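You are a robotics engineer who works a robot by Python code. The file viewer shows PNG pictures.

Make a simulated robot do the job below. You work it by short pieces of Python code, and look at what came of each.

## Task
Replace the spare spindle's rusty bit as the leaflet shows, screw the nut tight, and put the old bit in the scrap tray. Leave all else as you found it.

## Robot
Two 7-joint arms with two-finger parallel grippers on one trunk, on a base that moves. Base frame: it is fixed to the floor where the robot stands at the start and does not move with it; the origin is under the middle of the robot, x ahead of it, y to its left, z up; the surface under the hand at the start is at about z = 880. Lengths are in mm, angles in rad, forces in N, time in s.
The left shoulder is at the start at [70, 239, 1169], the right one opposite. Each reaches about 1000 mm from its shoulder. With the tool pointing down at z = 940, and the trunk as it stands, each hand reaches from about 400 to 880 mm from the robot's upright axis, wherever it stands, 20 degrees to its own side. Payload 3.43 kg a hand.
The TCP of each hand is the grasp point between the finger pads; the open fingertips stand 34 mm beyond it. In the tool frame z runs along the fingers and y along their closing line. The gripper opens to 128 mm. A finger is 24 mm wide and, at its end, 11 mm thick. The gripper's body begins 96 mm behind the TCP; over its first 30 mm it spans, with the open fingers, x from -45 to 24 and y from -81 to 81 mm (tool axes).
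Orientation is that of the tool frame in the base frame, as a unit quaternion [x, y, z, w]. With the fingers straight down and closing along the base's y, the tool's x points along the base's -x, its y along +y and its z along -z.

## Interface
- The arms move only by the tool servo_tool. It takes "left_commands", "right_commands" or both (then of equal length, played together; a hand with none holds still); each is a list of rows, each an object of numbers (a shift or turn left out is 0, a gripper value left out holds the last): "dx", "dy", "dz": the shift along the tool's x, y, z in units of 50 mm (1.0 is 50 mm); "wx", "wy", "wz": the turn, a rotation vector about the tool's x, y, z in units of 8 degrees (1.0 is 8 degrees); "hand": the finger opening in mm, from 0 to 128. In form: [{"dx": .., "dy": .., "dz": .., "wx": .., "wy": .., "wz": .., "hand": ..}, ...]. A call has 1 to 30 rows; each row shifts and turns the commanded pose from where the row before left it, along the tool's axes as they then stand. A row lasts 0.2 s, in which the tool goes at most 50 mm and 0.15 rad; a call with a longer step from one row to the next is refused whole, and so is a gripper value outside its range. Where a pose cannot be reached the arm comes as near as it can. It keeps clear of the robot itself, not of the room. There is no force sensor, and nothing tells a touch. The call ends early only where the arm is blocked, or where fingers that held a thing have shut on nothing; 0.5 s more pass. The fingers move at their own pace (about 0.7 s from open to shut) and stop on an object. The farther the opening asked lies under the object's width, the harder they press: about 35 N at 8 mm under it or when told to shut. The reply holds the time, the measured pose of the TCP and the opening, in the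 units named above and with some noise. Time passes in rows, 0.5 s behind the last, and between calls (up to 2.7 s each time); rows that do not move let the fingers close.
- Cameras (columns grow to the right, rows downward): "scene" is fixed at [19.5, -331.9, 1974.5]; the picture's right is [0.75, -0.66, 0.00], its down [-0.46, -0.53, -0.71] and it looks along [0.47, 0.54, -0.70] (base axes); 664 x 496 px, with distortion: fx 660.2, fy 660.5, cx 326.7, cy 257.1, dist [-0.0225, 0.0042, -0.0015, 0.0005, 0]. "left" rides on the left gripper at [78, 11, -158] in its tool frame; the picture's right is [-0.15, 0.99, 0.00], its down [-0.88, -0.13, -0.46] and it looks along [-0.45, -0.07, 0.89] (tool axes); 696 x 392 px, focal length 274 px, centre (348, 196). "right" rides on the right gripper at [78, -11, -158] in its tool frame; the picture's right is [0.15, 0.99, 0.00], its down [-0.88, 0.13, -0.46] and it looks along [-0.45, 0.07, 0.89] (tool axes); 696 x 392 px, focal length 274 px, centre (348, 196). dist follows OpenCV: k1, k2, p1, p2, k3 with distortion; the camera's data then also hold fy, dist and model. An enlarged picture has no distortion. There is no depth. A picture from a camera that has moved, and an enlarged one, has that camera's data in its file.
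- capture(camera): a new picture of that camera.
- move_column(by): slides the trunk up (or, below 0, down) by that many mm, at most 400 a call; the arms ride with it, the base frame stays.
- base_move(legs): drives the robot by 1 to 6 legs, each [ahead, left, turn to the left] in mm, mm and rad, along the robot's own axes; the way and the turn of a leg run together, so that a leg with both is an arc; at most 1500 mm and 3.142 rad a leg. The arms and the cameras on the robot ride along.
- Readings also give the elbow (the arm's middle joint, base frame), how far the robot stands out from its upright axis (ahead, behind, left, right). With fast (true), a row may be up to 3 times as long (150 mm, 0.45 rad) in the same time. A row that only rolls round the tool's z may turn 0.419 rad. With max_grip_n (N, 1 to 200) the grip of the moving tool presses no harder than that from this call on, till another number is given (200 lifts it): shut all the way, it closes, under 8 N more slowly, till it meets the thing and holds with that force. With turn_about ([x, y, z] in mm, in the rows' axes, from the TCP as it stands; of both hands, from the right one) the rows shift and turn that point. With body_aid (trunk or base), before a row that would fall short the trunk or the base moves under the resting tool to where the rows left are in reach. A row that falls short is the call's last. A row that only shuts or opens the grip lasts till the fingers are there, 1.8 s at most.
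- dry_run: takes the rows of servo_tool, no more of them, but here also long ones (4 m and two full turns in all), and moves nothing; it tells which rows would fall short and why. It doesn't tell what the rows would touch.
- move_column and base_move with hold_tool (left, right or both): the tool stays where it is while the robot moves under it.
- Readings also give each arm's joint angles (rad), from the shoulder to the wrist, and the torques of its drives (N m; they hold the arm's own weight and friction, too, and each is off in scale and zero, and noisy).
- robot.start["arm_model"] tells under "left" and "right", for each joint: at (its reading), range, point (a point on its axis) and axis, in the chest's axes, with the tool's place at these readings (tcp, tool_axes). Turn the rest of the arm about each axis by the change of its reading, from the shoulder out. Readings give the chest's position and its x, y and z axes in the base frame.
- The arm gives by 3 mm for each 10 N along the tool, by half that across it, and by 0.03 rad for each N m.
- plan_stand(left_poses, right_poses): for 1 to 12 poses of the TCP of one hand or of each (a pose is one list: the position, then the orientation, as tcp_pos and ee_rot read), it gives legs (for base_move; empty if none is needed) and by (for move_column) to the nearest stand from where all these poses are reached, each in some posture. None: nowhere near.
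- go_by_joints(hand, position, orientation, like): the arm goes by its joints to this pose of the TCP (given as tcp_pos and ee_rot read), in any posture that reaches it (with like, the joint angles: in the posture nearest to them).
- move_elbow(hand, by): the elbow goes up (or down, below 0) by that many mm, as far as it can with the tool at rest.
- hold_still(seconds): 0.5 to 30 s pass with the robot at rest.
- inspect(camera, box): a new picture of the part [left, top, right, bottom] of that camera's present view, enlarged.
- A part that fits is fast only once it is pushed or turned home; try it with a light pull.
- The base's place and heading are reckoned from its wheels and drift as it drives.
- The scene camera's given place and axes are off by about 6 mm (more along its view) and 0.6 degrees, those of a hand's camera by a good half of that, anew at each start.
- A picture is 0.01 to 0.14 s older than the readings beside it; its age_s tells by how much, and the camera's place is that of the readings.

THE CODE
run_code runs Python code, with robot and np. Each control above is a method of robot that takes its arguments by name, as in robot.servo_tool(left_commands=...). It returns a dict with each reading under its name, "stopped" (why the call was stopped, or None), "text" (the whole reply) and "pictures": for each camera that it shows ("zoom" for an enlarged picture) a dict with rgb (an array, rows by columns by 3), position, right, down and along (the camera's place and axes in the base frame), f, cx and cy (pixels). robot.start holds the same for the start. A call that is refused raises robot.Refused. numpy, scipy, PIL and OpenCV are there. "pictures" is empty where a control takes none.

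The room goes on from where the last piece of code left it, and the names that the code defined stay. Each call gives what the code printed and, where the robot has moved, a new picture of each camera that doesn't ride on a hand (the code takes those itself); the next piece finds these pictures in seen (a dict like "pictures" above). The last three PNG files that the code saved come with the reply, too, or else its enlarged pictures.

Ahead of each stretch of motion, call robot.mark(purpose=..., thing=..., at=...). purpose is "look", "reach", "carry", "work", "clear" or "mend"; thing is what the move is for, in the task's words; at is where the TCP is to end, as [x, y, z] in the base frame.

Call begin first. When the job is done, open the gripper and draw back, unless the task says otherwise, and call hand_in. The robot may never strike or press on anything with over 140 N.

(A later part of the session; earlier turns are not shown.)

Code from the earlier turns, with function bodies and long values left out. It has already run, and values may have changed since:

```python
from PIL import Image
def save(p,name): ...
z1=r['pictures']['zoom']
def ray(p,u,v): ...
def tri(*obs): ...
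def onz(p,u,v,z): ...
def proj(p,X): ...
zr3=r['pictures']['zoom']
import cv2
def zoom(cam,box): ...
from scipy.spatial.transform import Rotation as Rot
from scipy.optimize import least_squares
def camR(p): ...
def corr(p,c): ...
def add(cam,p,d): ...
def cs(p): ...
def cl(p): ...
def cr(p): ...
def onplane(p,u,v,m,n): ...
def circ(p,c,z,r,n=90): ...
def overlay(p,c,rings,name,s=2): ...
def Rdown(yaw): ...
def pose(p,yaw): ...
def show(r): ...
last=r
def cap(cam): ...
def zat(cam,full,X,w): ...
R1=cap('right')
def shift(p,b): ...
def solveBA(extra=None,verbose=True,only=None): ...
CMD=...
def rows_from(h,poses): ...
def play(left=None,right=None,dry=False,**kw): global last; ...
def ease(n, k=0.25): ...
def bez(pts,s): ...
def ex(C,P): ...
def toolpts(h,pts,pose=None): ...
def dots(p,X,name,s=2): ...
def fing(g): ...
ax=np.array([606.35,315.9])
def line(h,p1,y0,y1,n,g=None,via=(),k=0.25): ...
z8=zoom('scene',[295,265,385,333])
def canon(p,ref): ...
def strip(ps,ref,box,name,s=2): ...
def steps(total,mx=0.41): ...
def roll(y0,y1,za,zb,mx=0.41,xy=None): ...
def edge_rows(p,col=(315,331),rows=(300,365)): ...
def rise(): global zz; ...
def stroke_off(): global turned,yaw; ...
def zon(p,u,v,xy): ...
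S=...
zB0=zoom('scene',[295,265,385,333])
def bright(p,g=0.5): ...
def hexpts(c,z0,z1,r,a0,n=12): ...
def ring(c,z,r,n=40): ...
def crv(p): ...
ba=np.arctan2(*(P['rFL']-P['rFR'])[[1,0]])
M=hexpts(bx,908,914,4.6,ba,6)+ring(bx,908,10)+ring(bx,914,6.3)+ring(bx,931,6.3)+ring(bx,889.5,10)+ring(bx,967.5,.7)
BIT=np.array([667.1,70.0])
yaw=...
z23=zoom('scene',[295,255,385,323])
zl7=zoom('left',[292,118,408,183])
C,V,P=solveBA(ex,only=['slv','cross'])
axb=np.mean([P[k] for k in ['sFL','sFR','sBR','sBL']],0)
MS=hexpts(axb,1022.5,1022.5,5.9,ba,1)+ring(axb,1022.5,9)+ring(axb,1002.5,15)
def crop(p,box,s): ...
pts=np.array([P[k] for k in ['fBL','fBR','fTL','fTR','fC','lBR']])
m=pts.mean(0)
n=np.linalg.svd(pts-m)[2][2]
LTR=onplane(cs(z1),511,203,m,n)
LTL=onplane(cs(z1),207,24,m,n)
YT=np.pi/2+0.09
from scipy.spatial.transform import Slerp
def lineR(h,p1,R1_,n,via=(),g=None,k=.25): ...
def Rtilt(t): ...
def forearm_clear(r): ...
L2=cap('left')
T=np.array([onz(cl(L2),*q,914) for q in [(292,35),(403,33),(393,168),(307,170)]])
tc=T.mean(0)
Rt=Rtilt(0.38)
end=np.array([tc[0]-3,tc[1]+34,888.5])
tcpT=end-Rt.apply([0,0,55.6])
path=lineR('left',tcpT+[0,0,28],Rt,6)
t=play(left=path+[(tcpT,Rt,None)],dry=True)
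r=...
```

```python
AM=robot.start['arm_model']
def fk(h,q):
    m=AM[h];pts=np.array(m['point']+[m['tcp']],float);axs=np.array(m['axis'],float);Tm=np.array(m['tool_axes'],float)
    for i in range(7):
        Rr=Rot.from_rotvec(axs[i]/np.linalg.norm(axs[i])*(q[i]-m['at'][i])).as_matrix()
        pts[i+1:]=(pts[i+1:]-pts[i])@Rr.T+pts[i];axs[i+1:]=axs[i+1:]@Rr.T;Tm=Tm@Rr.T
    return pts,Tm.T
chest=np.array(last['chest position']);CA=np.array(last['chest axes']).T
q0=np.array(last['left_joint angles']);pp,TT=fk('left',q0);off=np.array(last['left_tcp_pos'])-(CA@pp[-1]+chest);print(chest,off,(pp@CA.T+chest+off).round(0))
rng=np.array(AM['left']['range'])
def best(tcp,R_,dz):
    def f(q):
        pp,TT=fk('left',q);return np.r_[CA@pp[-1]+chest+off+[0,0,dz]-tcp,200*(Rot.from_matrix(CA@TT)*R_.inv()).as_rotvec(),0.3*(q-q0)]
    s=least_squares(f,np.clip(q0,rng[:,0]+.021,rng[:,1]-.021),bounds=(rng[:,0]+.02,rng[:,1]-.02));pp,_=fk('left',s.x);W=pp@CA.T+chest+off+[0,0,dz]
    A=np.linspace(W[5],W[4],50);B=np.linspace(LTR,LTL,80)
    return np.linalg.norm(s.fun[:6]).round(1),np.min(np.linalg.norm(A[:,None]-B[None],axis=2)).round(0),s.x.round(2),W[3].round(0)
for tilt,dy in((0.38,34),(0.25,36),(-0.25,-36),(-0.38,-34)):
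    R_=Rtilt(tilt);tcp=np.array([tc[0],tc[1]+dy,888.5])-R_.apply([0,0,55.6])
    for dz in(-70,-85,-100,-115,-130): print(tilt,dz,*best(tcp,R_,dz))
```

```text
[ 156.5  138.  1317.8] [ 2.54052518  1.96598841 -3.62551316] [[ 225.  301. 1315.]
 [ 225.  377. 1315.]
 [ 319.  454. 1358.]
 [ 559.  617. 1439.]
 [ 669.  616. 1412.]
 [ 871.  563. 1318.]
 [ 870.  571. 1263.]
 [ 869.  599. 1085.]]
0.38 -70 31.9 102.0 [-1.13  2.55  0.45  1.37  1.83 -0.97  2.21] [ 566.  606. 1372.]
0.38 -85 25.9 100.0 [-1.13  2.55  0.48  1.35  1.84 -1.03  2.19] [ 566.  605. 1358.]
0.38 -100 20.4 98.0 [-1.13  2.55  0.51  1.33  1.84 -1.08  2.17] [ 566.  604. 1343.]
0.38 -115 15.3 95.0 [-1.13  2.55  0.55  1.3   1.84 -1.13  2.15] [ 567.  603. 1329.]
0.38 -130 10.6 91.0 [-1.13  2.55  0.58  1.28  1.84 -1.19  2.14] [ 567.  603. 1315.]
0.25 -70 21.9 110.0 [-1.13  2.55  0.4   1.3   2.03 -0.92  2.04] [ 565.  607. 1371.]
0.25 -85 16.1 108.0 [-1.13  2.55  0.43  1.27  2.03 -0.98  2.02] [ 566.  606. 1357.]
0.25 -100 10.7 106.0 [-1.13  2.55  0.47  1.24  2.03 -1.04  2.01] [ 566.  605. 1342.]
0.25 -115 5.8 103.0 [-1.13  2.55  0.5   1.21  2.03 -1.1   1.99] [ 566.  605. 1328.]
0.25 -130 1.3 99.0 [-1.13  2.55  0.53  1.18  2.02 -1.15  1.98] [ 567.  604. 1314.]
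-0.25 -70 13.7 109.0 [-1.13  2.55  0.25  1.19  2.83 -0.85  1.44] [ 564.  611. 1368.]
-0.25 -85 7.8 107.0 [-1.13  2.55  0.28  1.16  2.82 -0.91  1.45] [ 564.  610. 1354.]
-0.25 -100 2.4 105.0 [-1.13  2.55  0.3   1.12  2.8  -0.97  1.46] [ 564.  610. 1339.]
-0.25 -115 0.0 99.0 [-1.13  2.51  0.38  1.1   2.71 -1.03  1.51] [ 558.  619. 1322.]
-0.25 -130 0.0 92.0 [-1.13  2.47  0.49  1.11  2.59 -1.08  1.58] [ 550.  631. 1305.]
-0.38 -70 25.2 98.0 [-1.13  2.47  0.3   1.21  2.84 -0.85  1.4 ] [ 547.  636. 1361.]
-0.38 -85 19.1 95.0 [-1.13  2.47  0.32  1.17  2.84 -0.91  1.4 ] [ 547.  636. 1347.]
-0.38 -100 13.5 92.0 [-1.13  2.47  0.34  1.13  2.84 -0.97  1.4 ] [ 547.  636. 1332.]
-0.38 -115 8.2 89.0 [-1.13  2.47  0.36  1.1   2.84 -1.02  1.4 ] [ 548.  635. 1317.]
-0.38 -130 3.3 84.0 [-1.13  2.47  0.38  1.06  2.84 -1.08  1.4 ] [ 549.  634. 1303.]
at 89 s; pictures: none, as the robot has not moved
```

```python
c0=np.array(last['chest position'])
r=robot.move_column(by=-137,hold_tool="right");last=r;show(r);print(r['chest position'],c0)
CMD['left'][0]=CMD['left'][0]+[0,0,-137]
print(forearm_clear(r))
Rt=Rtilt(0.28); end=np.array([tc[0]-3,tc[1]+33,888.5]); tcpT=end-Rt.apply([0,0,55.6]);print(tcpT,CMD['left'][0])
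path=lineR('left',tcpT,Rt,3)
t=play(left=path,dry=True);print(t)
L3=cap('left');save(L3,'a.png')
save(zoom('scene',[200,60,420,260]),'b.png')
zr21=zoom('right',[220,70,480,217]);save(zr21,'c.png')
```

```text
stopped None clock 91.5
left [869.6, 600.4, 947.9] [0.736, -0.673, -0.056, -0.051] gap 11.1 q [-1.147, 2.501, 0.658, 1.187, 2.021, -1.203, 1.977] elbow [555.5, 617.8, 1303.4]
right [667.2, 70.7, 949.0] [-0.044, 0.999, -0.002, 0.001] gap 30.2 q [1.682, 0.461, -1.696, 1.998, -1.515, 1.464, -1.703] elbow [616.4, -265.1, 1223.5]
[155.4, 138.9, 1182.2] [ 156.5  138.  1317.8]
(np.float64(89.05248640344836), array([ 873.,  565., 1181.]))
[865.03101753 620.62181371 941.93468237] [868. 600. 948.]
every row is in reach
at 91 s; pictures: scene, a.png, b.png, c.png
```

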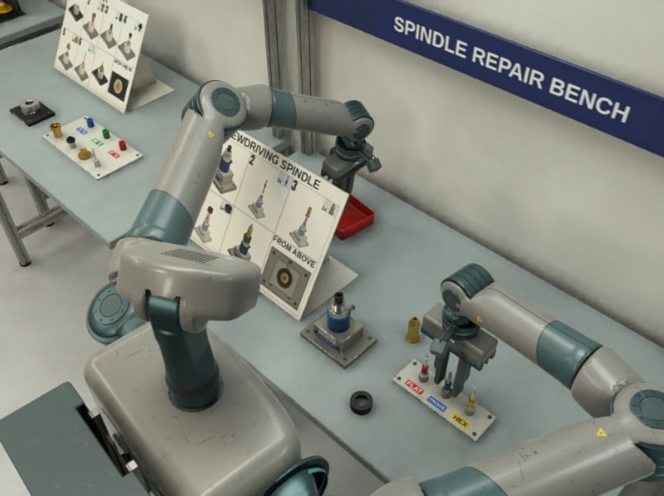

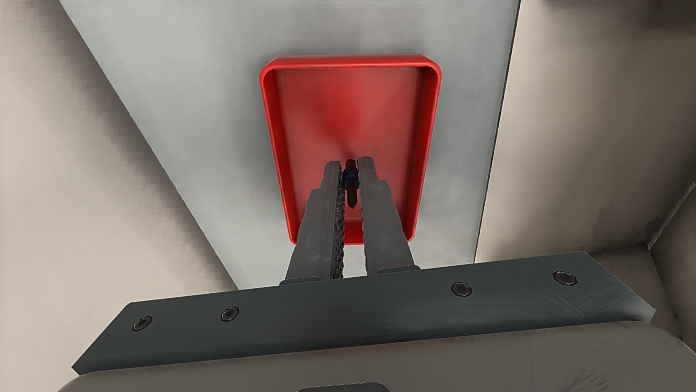

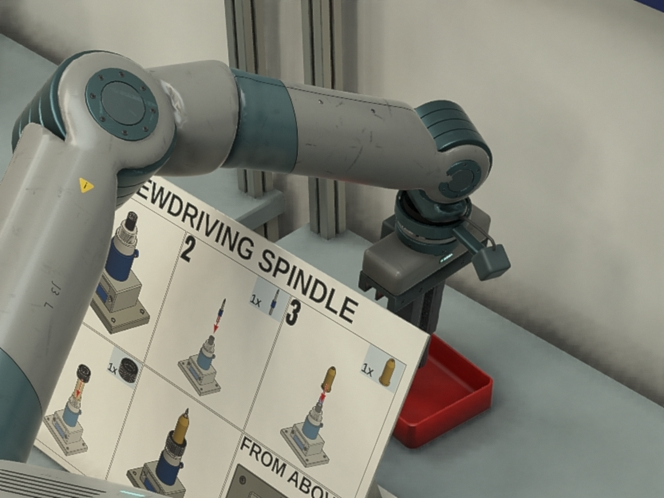

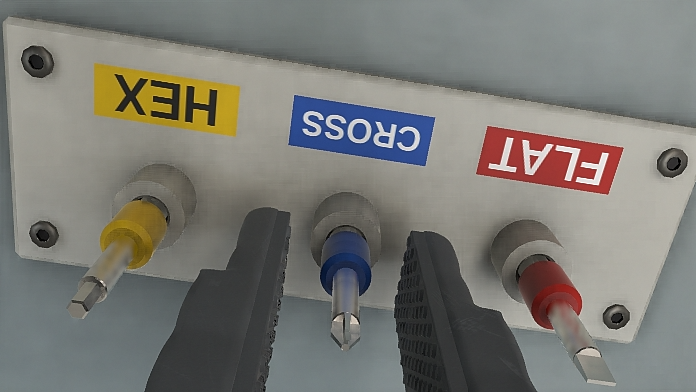

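```python
r=play(left=path+[(tcpT,Rt,None)]);print(forearm_clear(r))
robot.mark(purpose="clear",thing="rusty bit",at=[600.,620.,1240.])
r=play(left=[(tcpT,Rt,36)]+[(tcpT+[0,0,d],Rt,None) for d in (4,16,40)])
L4=cap('left');save(L4,'a.png')
save(zoom('scene',[310,170,400,245]),'b.png')
```

```text
left t 92.5 tcp [866.2, 618.5, 944.5] err [ 1.2 -2.1  2.6] roterr [-0.002 -0.002  0.003] gap 11.1 
   q [-1.141, 2.538, 0.595, 1.197, 1.946, -1.204, 2.032] tau [21.64, 4.28, 3.66, -3.91, -0.48, -0.11, -0.04] elbow [561.1, 605.0, 1306.4]
(np.float64(85.2881367594865), array([ 872.,  554., 1171.]))
left t 94.2 tcp [866.5, 619.0, 980.5] err [ 1.5 -1.6 -1.4] roterr [-0.003  0.     0.   ] gap 35.4 
   q [-1.086, 2.536, 0.599, 1.196, 1.963, -1.26, 2.007] tau [24.39, 6.32, 5.85, -4.31, -0.22, -0.26, -0.03] elbow [553.2, 607.3, 1329.3]
at 94 s; pictures: scene, a.png, b.png
```

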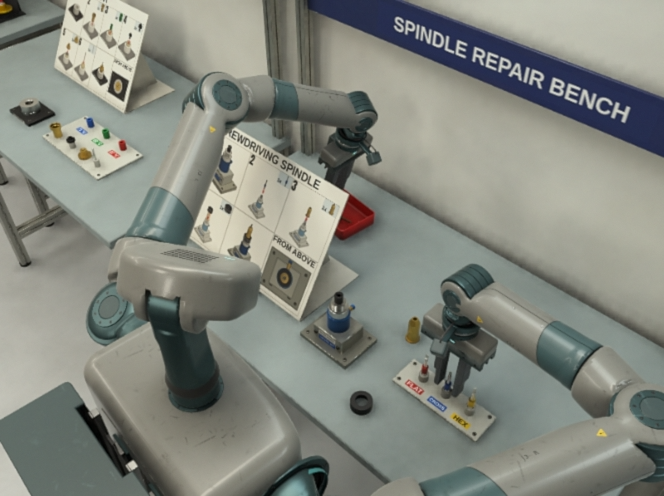

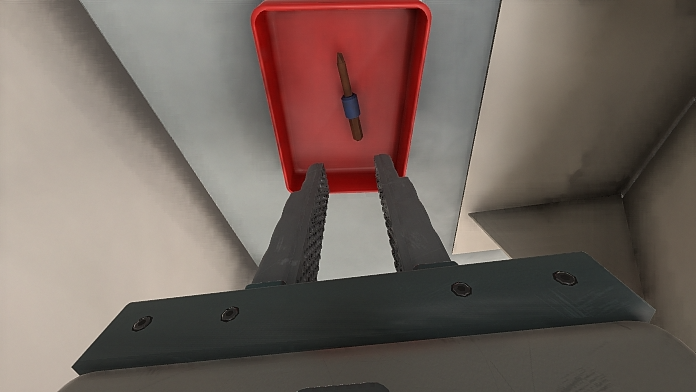

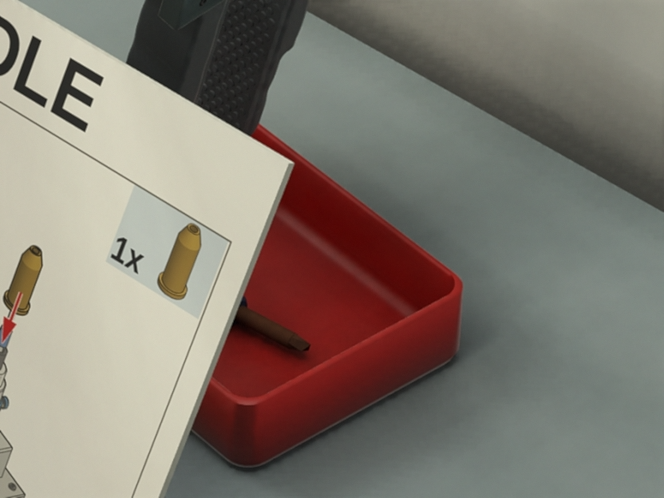

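```python
r=robot.move_column(by=137,hold_tool="right");last=r;show(r)
CMD['left'][0]=CMD['left'][0]+[0,0,137]
path=lineR('left',[590,650,1245],Rdown(0.9),10,via=[[845,620,1260],[760,630,1255]])
B=np.linspace(LTR,LTL,80)
cl_=min(np.min(np.linalg.norm(toolpts('left',[(x,y,z) for x in(-12,12) for y in(-38,0,38) for z in (34,0,-40,-90)]+[(x,y,-96) for x in(-45,24) for y in(-81,81)],(p,R_))[:,None]-B[None],axis=2)) for p,R_,_ in path)
t=play(left=path,dry=True);print(t,cl_)
if t.startswith('every') and cl_>35:
    r=play(left=path)
zr22=zoom('right',[220,70,480,217]);save(zr22,'a.png')
z24=zat('scene',S,[*BIT,935],90);dots(cs(z24),list(M)+list(toolpts('right',fing(30))),'b.png')
```

```text
stopped None clock 96.7
left [865.8, 619.2, 1118.3] [0.732, -0.667, -0.102, -0.093] gap 35.4 q [-1.082, 2.538, 0.592, 1.199, 1.967, -1.258, 2.007] elbow [551.7, 603.8, 1463.4]
right [668.4, 69.5, 948.9] [-0.044, 0.999, -0.002, 0.0] gap 30.2 q [1.478, 0.438, -1.822, 1.937, -1.763, 1.335, -1.698] elbow [617.6, -254.2, 1269.8]
every row is in reach 63.667437552710254
left t 99.4 tcp [592.7, 649.9, 1243.5] err [ 2.7 -0.1 -1.5] roterr [-0.     0.    -0.002] gap 35.4 
   q [-0.298, 1.827, 0.553, 1.965, 1.892, -1.695, 1.419] tau [8.9, 21.11, 7.92, -2.1, 0.03, -0.13, 0.0] elbow [283.2, 788.5, 1432.3]
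at 99 s; pictures: scene, a.png, b.png
```

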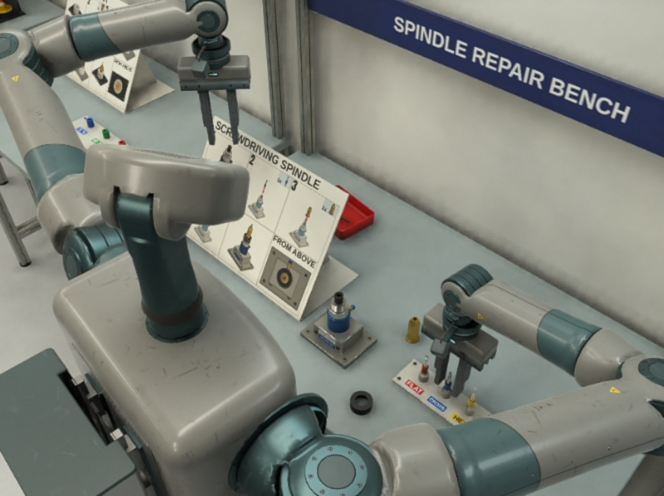

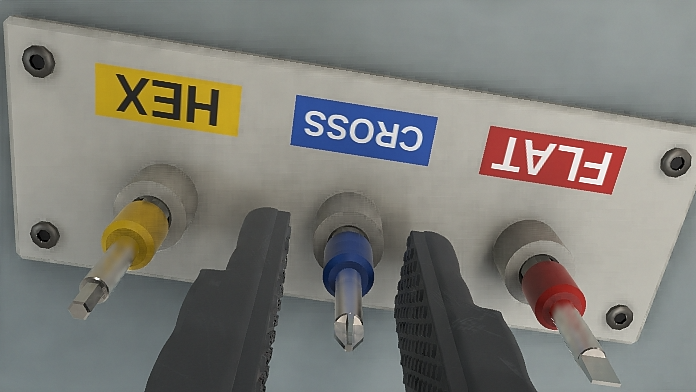

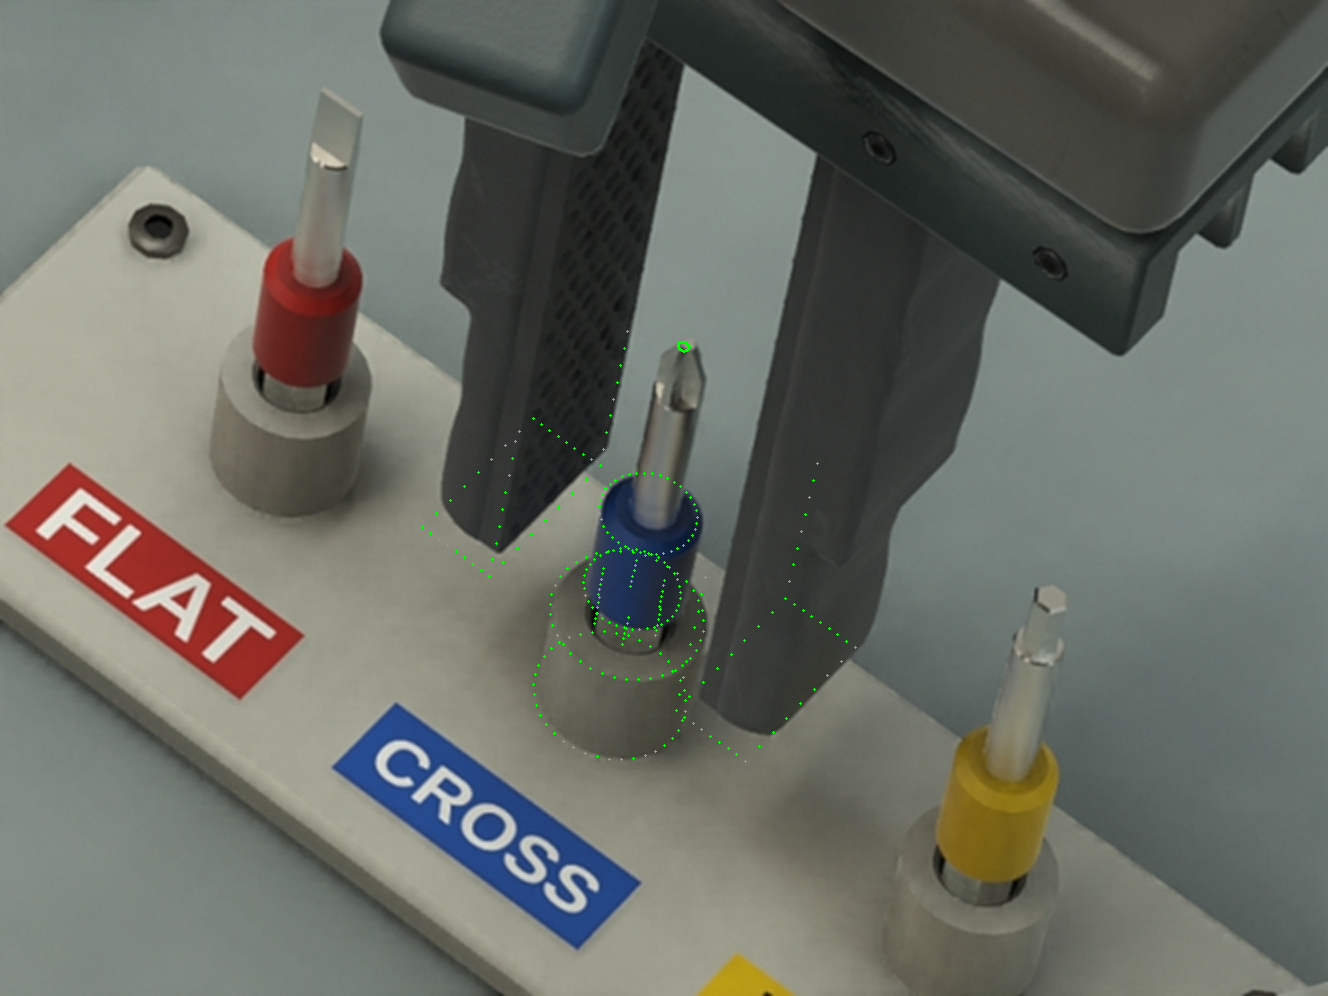

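```python
CMD['right'][0]=CMD['right'][0]+[0,-0.5,0]
b0=CMD['right'][0][:2].copy()
robot.mark(purpose="carry",thing="new cross bit (to the spindle)",at=[606.3,315.9,1060.])
r=play(right=[(np.array([*b0,947.5]),Rdown(yaw),20),(np.array([*b0,947.5]),Rdown(yaw),0)]+[(np.array([*b0,z]),Rdown(yaw),None) for z in (950,956,966,982)])
zr23=zoom('right',[292,135,408,210]);z25=zat('scene',S,[*BIT,935],90)
if 9<r['right_finger_gap']<14 and not r['stopped']:
    path=line('right',[*ax,1096],yaw,yaw,11,via=[[*b0,1120],[640,170,1135],[*ax,1135]])+[(np.array([*ax,z]),Rdown(yaw),None) for z in (1087,1083)]
    r=play(right=path)
    zr24=zoom('right',[292,130,408,205]);z26=zoom('scene',[295,255,385,323])
    Image.fromarray(np.vstack([zr23['rgb'],bright(zr24,.7)['rgb']])).save('a.png');save(crop(bright(z26,.7),[220,50,440,400],3),'b.png');save(z25,'c.png')
```

```text
right t 101.4 tcp [668.7, 69.7, 982.9] err [1.6 0.2 0.9] roterr [-0.004 -0.    -0.002] gap 11.4 
   q [1.522, 0.449, -1.791, 1.96, -1.705, 1.368, -1.7] tau [26.83, 5.71, 9.11, -1.62, 0.09, 0.07, -0.23] elbow [618.0, -257.7, 1295.9]
right t 104.5 tcp [606.2, 316.4, 1084.5] err [-0.1  0.5  1.5] roterr [-0.004 -0.    -0.002] gap 11.4 
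   q [1.672, -0.115, -1.665, 1.674, -1.484, 1.459, -1.45] tau [25.23, 7.46, 9.3, -2.68, -0.04, -0.13, -0.15] elbow [639.2, -22.3, 1358.0]
at 104 s; pictures: scene, a.png, b.png, c.png
```

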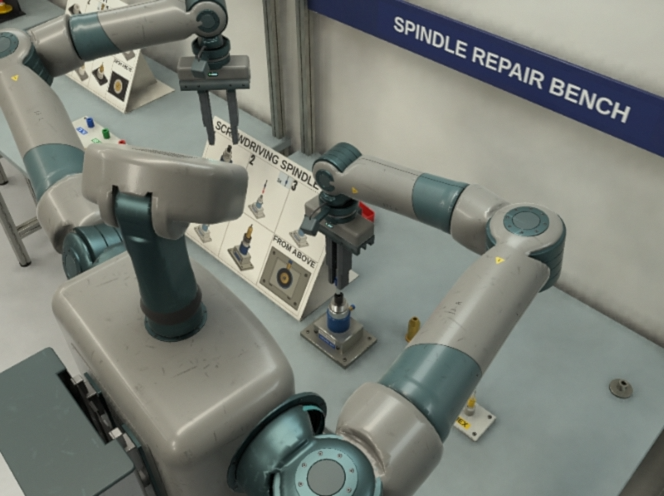

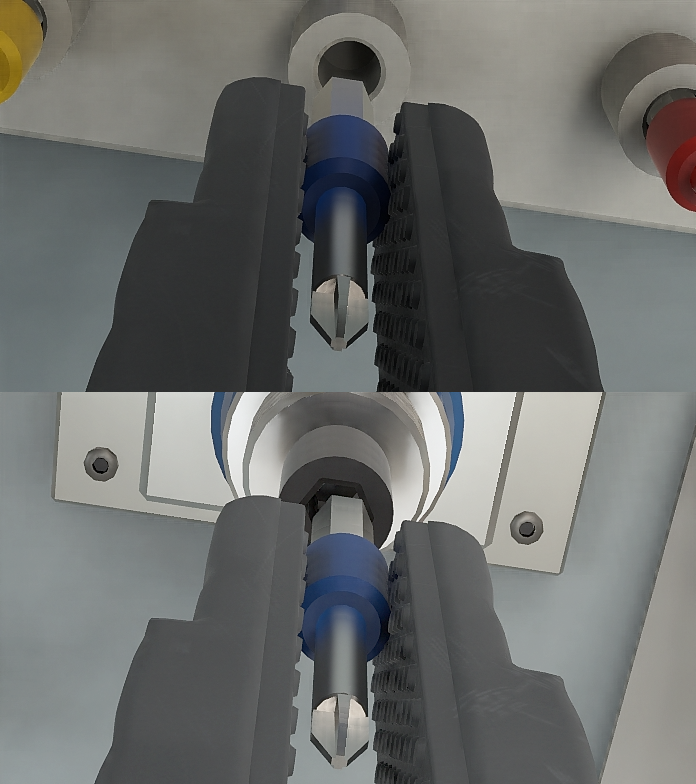

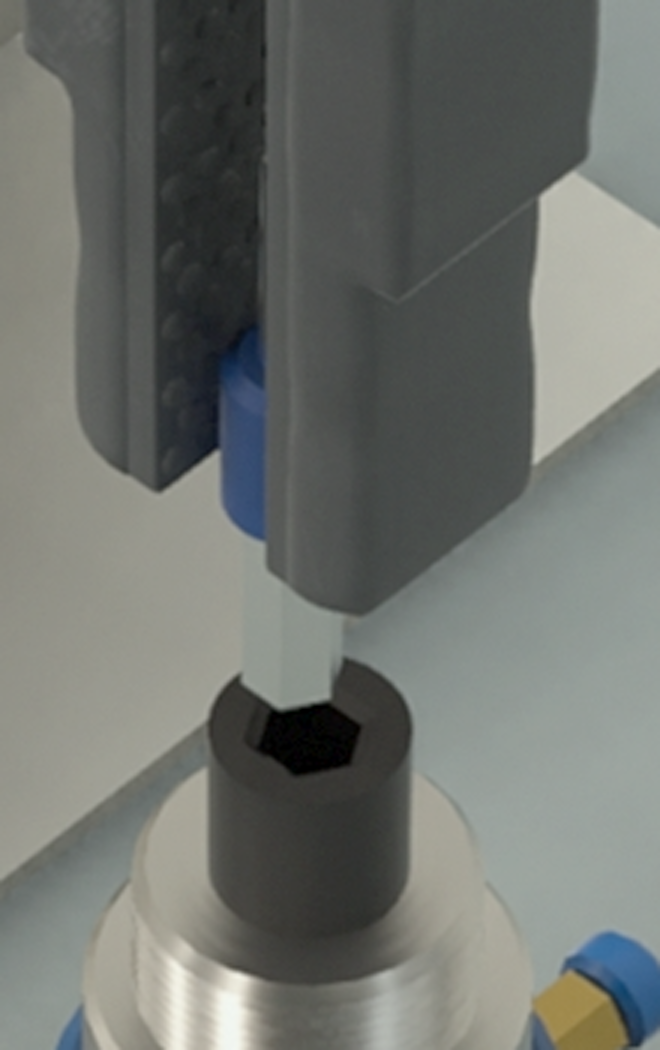

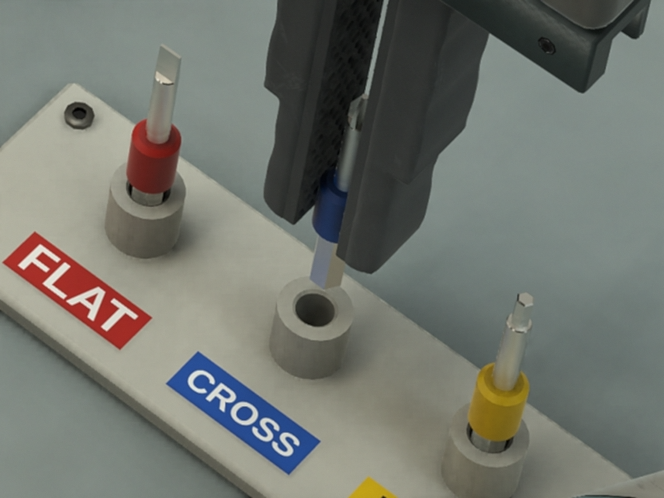

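```python
cA=crop(bright(zr24,.6),[256,20,416,190],6);save(cA,'a.png')
cB=crop(bright(z26,.55),[275,220,375,335],8);save(cB,'b.png')
print(zr24['position'])
```

```text
[ 529.4  299.3 1242.5]
at 104 s; pictures: a.png, b.png
```

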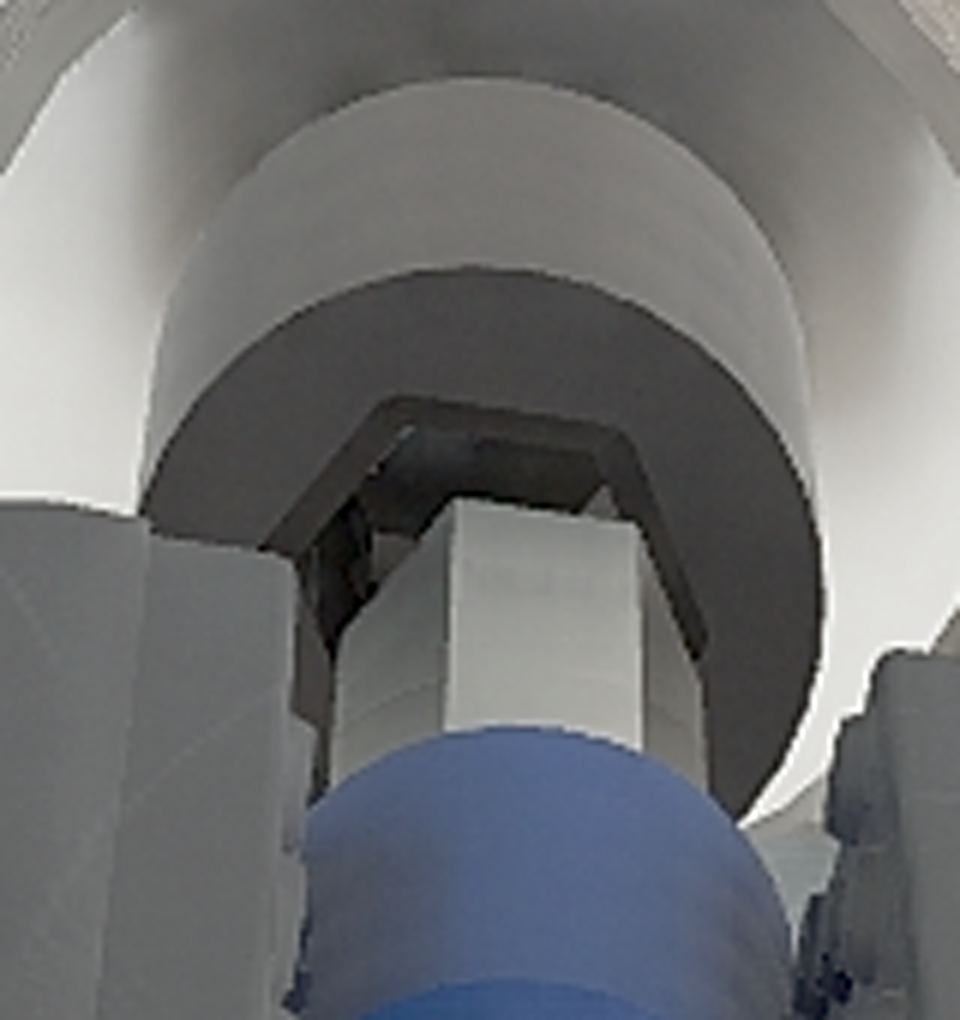

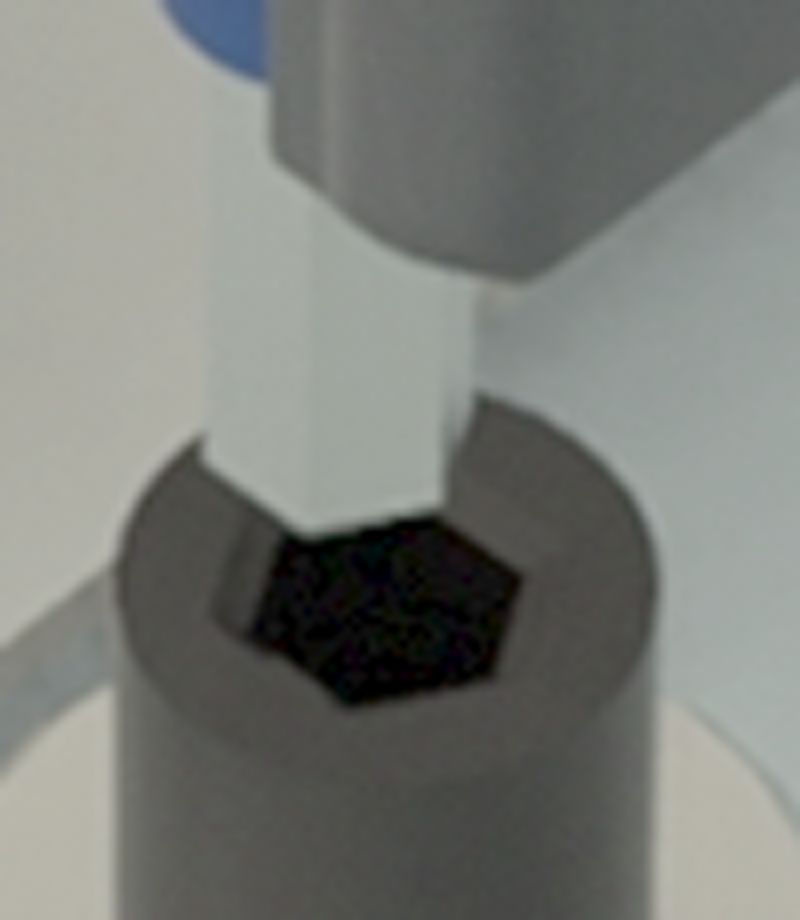

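```python
def fithex(obs,r0,z0_):
    def f(x): return np.concatenate([(proj(p,[x[0]+x[3]*np.cos(np.radians(a)+x[4]),x[1]+x[3]*np.sin(np.radians(a)+x[4]),x[2]])-uv)/6 for p,a,uv in obs])
    s=least_squares(f,[*ax,z0_,r0,0]);return s.x,np.abs(s.fun).max()
A_,B_=cr(cA),cs(cB)
xb,e1=fithex([(A_,215,(455,497)),(A_,155,(637,524)),(A_,275,(339,637)),(A_,95,(702,685)),(B_,155,(202,461)),(B_,215,(306,534)),(B_,275,(443,507)),(B_,335,(474,412))],4.6,1029)
xs,e2=fithex([(A_,215,(394,393)),(A_,155,(624,428)),(A_,95,(709,638)),(B_,155,(208,615)),(B_,215,(345,709)),(B_,275,(520,675))],5.9,1022)
print(xb.round(3),e1);print(xs.round(3),e2);print('offset',(xb-xs).round(2))
```

```text
[ 604.353  316.625 1028.492    4.624   -0.004] 2.1304405263953945
[ 605.56   315.683 1021.215    6.101   -0.01 ] 1.4821321377885965
offset [-1.21  0.94  7.28 -1.48  0.01]
at 104 s; pictures: none, as the robot has not moved
```

```python
ai=ax+[1.2,-0.95]
r=play(right=[(np.array([*ai,1080.]),Rdown(yaw),None),(np.array([*ai,1077.2]),Rdown(yaw),None)])
def look2():
    global zrA,zsA
    zrA=zoom('right',[292,130,408,205]);zsA=zoom('scene',[295,255,385,323])
    a=crop(bright(zrA,.6),[256,20,416,220],4)['rgb'];b=crop(bright(zsA,.55),[265,180,385,340],5)['rgb']
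    Image.fromarray(np.hstack([a,b])).save('a.png')
look2()
```

```text
right t 105.2 tcp [608.6, 316.1, 1077.8] err [1.  1.2 0.6] roterr [-0.004 -0.    -0.002] gap 11.4 
   q [1.663, -0.113, -1.672, 1.674, -1.492, 1.454, -1.454] tau [25.26, 6.86, 9.36, -3.34, -0.07, -0.14, -0.21] elbow [643.1, -21.8, 1353.0]
at 105 s; pictures: scene, a.png
```

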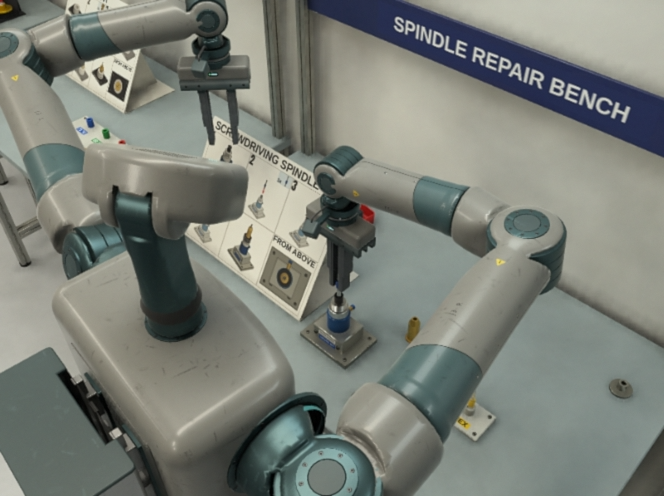

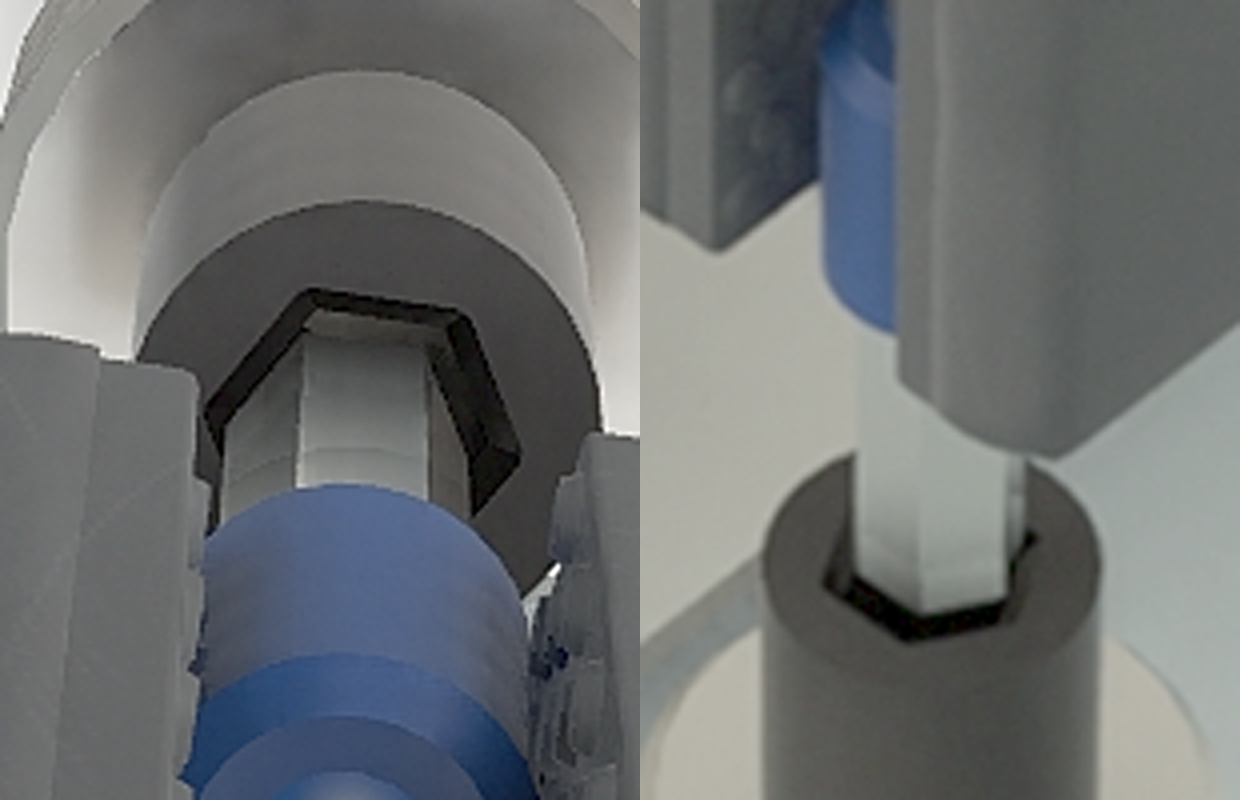

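```python
ai=ai+[-0.15,0.4]
robot.mark(purpose="work",thing="new cross bit (press home)",at=[float(ai[0]),float(ai[1]),1059.])
r=play(right=[(np.array([*ai,z]),Rdown(yaw),None) for z in (1075.5,1073,1070,1066,1062,1059,1056.5,1055)])
look2()
def side(ps,name,box=[230,40,420,330],s=2.4): strip([bright(p,.7) for p in ps],z8,box,name,s)
side([zB0,z26,zsA],'b.png')
```

```text
right t 107.0 tcp [606.9, 316.2, 1060.9] err [-0.5  0.9  5.9] roterr [-0.002 -0.002 -0.002] gap 11.4 
   q [1.637, -0.115, -1.696, 1.672, -1.522, 1.433, -1.45] tau [20.65, 6.21, 5.18, -2.45, 0.15, 0.14, -0.23] elbow [640.7, -23.3, 1341.4]
at 107 s; pictures: scene, a.png, b.png
```

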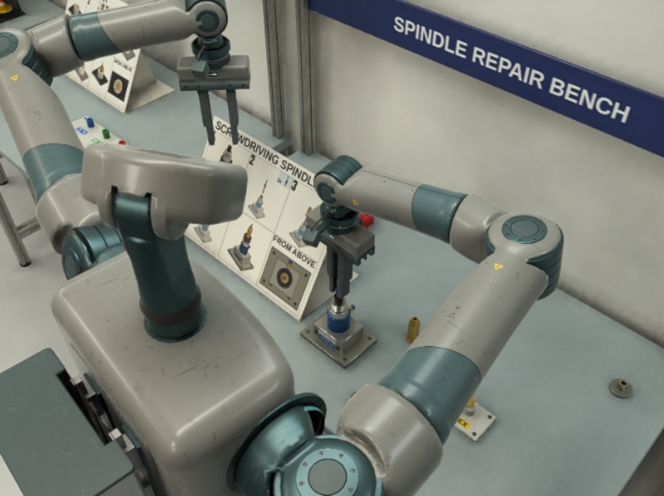

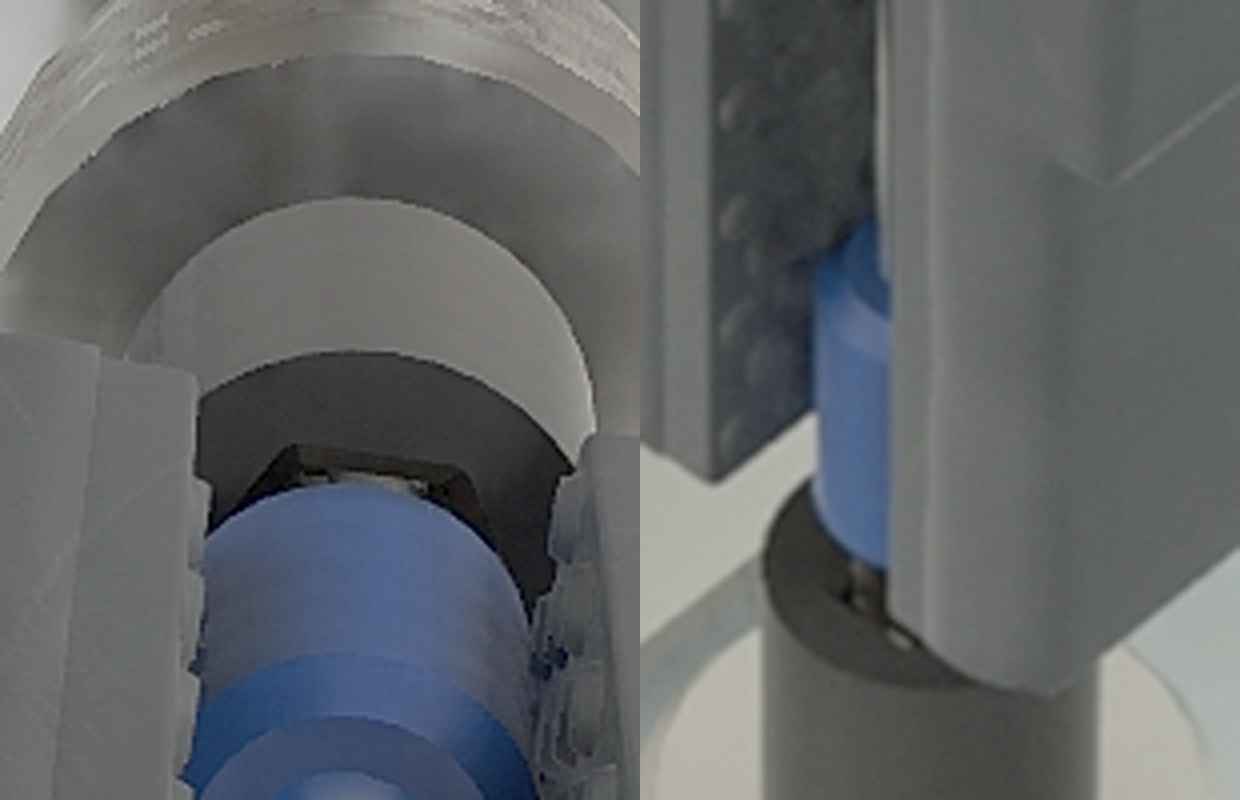

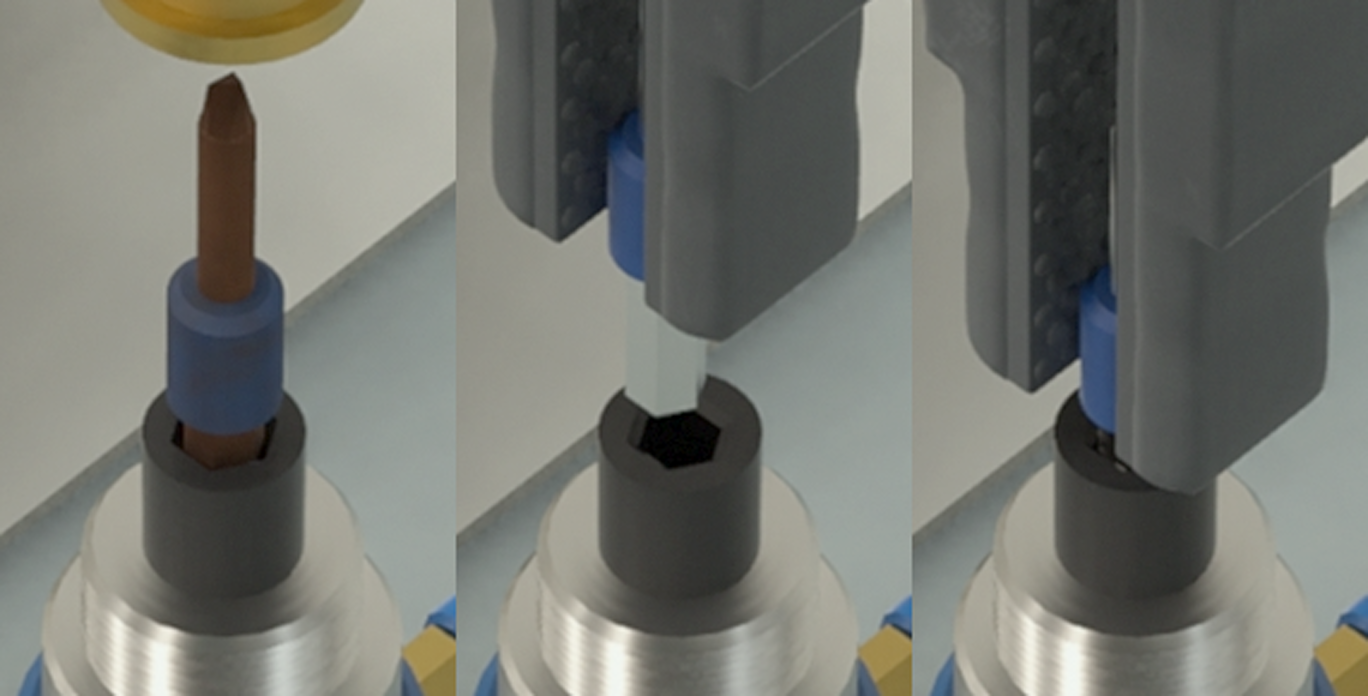

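```python
zsP=zsA;zrP=zrA
r=play(right=[(np.array([*ai,z]),Rdown(yaw),None) for z in (1058,1060.0,1060.0)])
look2()
def shiftpx(p,q,box):
    a=p['rgb'][box[1]:box[3],box[0]:box[2]].mean(2).astype(np.float32);b=q['rgb'][box[1]:box[3],box[0]:box[2]].mean(2).astype(np.float32)
    w=np.eye(2,3,dtype=np.float32);cc,w=cv2.findTransformECC(a,b,w,cv2.MOTION_TRANSLATION,(3,200,1e-6),None,5);return w[:,2].round(2),round(cc,3)
print('finger shift px',shiftpx(zsP,zsA,[240,150,298,285]))
side([zB0,zsP,zsA],'b.png')
```

```text
right t 107.7 tcp [607.0, 316.3, 1060.9] err [-0.4  1.   0.9] roterr [-0.004 -0.    -0.002] gap 11.4 
   q [1.637, -0.115, -1.695, 1.672, -1.52, 1.435, -1.45] tau [25.5, 7.74, 8.85, -2.2, 0.07, 0.14, -0.15] elbow [640.7, -23.3, 1341.4]
finger shift px (array([ 0.12, -0.3 ], dtype=float32), 0.999)
at 108 s; pictures: scene, a.png, b.png
```

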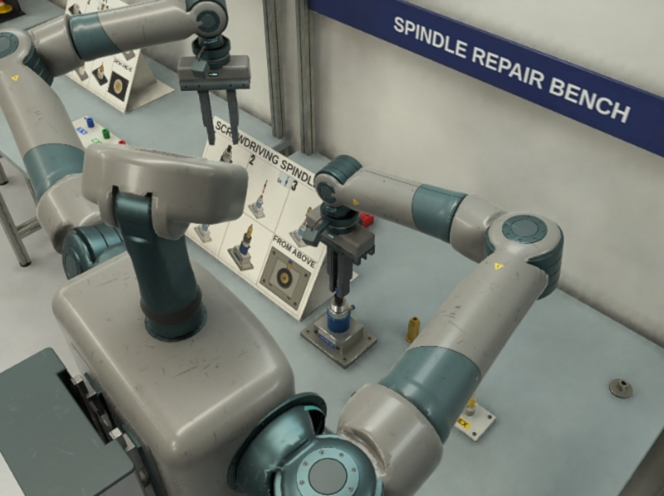

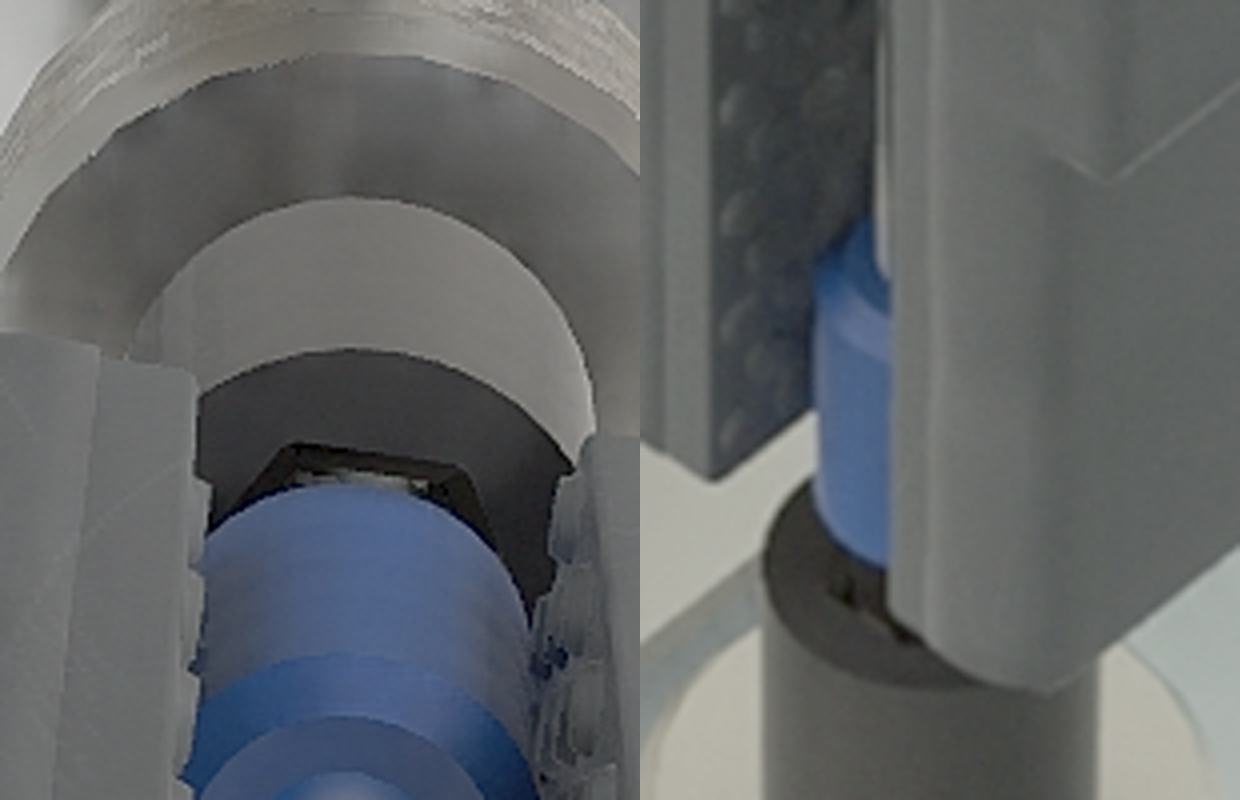

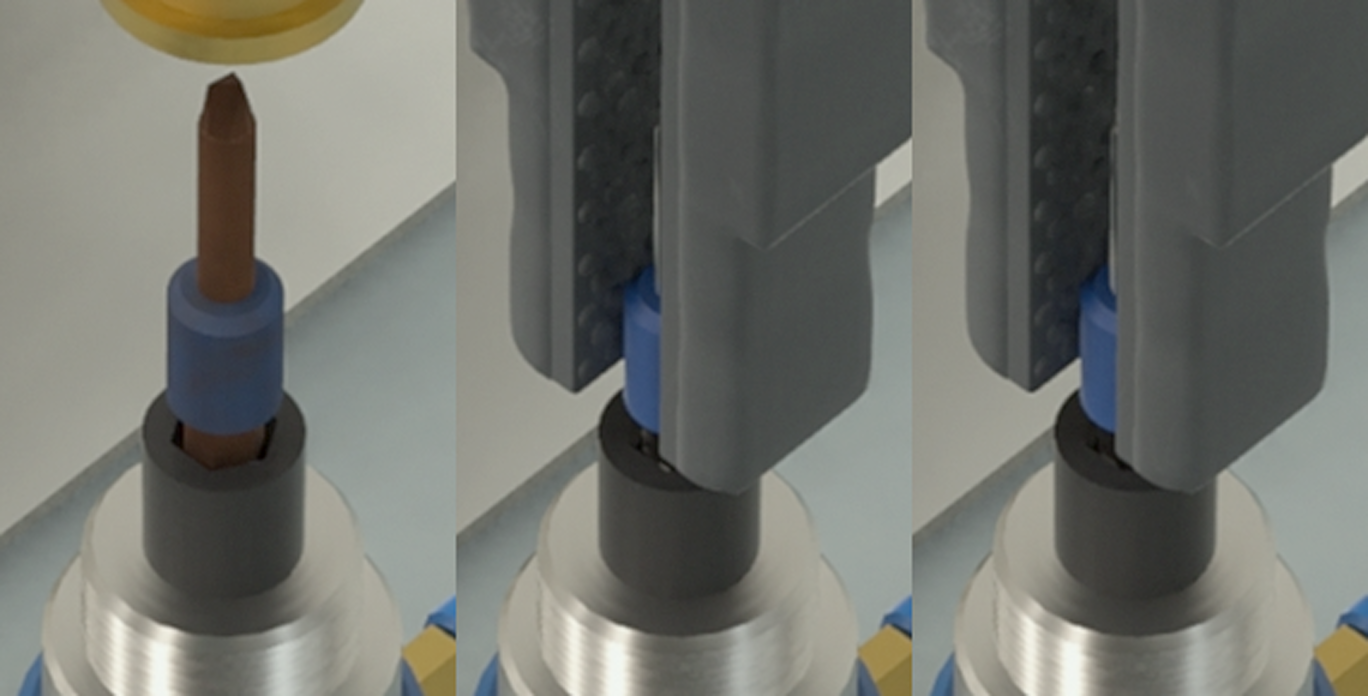

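```python
r=play(right=[(np.array([*ai,z]),Rdown(yaw),None) for z in (1061.6,1061.6)])
look2()
print('finger shift px',shiftpx(zsP,zsA,[240,150,298,285]))
```

```text
right t 108.4 tcp [607.4, 315.4, 1060.7] err [-0.   0.1 -0.9] roterr [-0.004 -0.    -0.002] gap 11.4 
   q [1.639, -0.113, -1.693, 1.674, -1.52, 1.435, -1.45] tau [26.25, 7.93, 9.55, -2.54, 0.35, 0.43, -0.2] elbow [641.8, -22.9, 1343.0]
finger shift px (array([ 0.2 , -2.05], dtype=float32), 0.996)
at 108 s; pictures: scene, a.png
```

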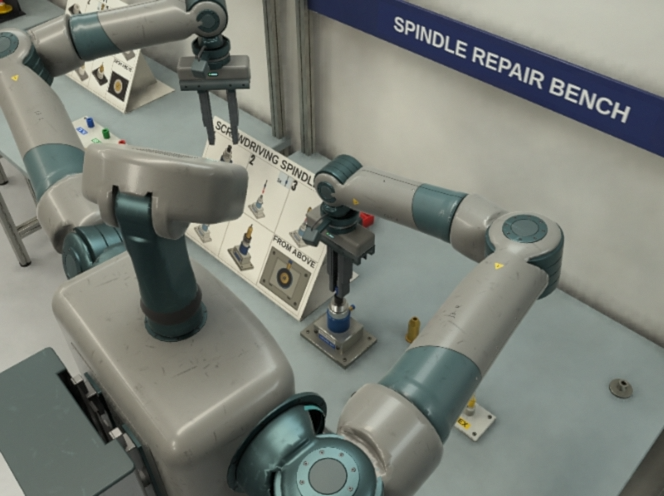

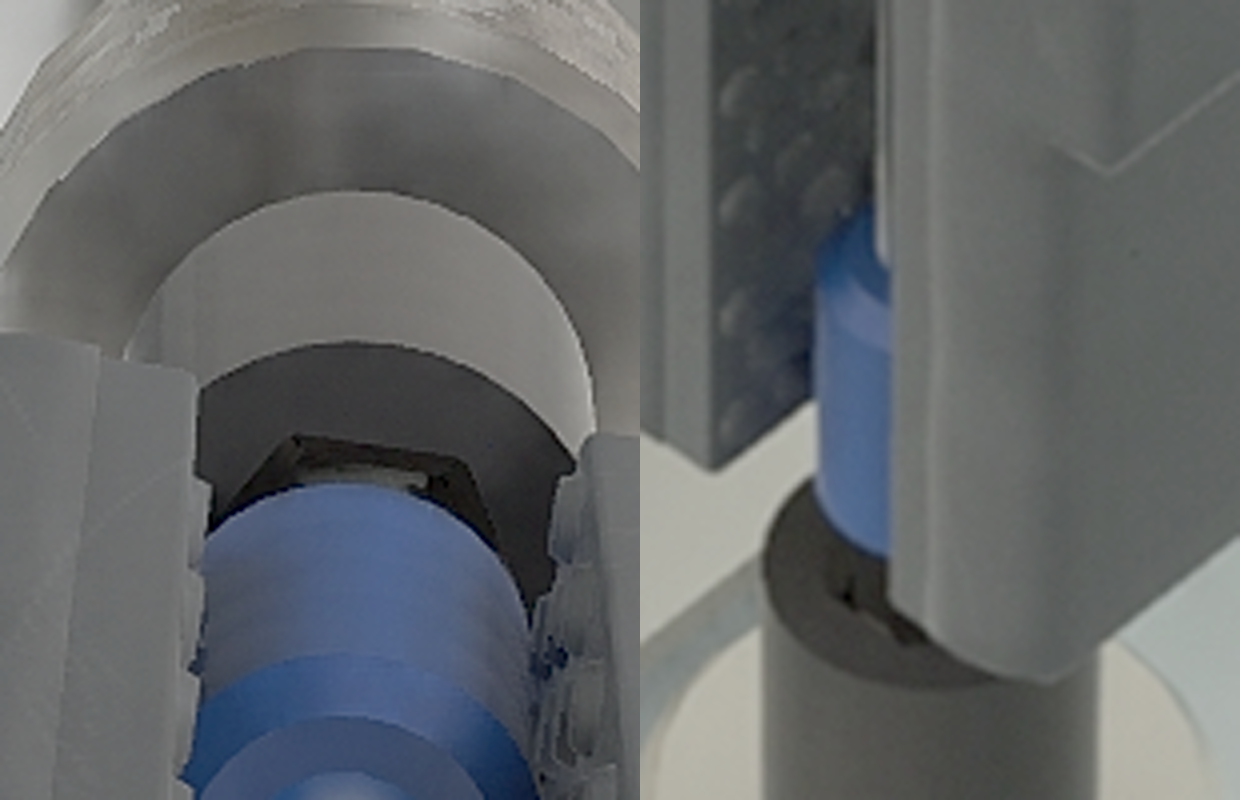

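```python
ims=[canon(bright(p,.6),z8)[130:250,280:345] for p in (zB0,zsP,zsA)]
im=cv2.resize(np.hstack(ims),None,fx=7,fy=7,interpolation=cv2.INTER_CUBIC)
for y in range(0,im.shape[0],70): im[y,::4]=(0,255,0)
Image.fromarray(im).save('a.png')
for p in (zB0,zsP,zsA):
    g=canon(p,z8).astype(float);b=(g[...,2]-g[...,0])/(g.sum(2)+10)
    prof=b[190:235,308:315].mean(1);top=prof[:12].mean();lo=prof[-6:].mean();th=(top+lo)/2;i=np.argmax(prof<th);print(190+i-(th-prof[i])/(prof[i-1]-prof[i]))
save(zoom('scene',[238,165,298,225]),'b.png')
```

```text
218.03524297783179
220.07832214917573
218.031945650137
at 108 s; pictures: a.png, b.png
```

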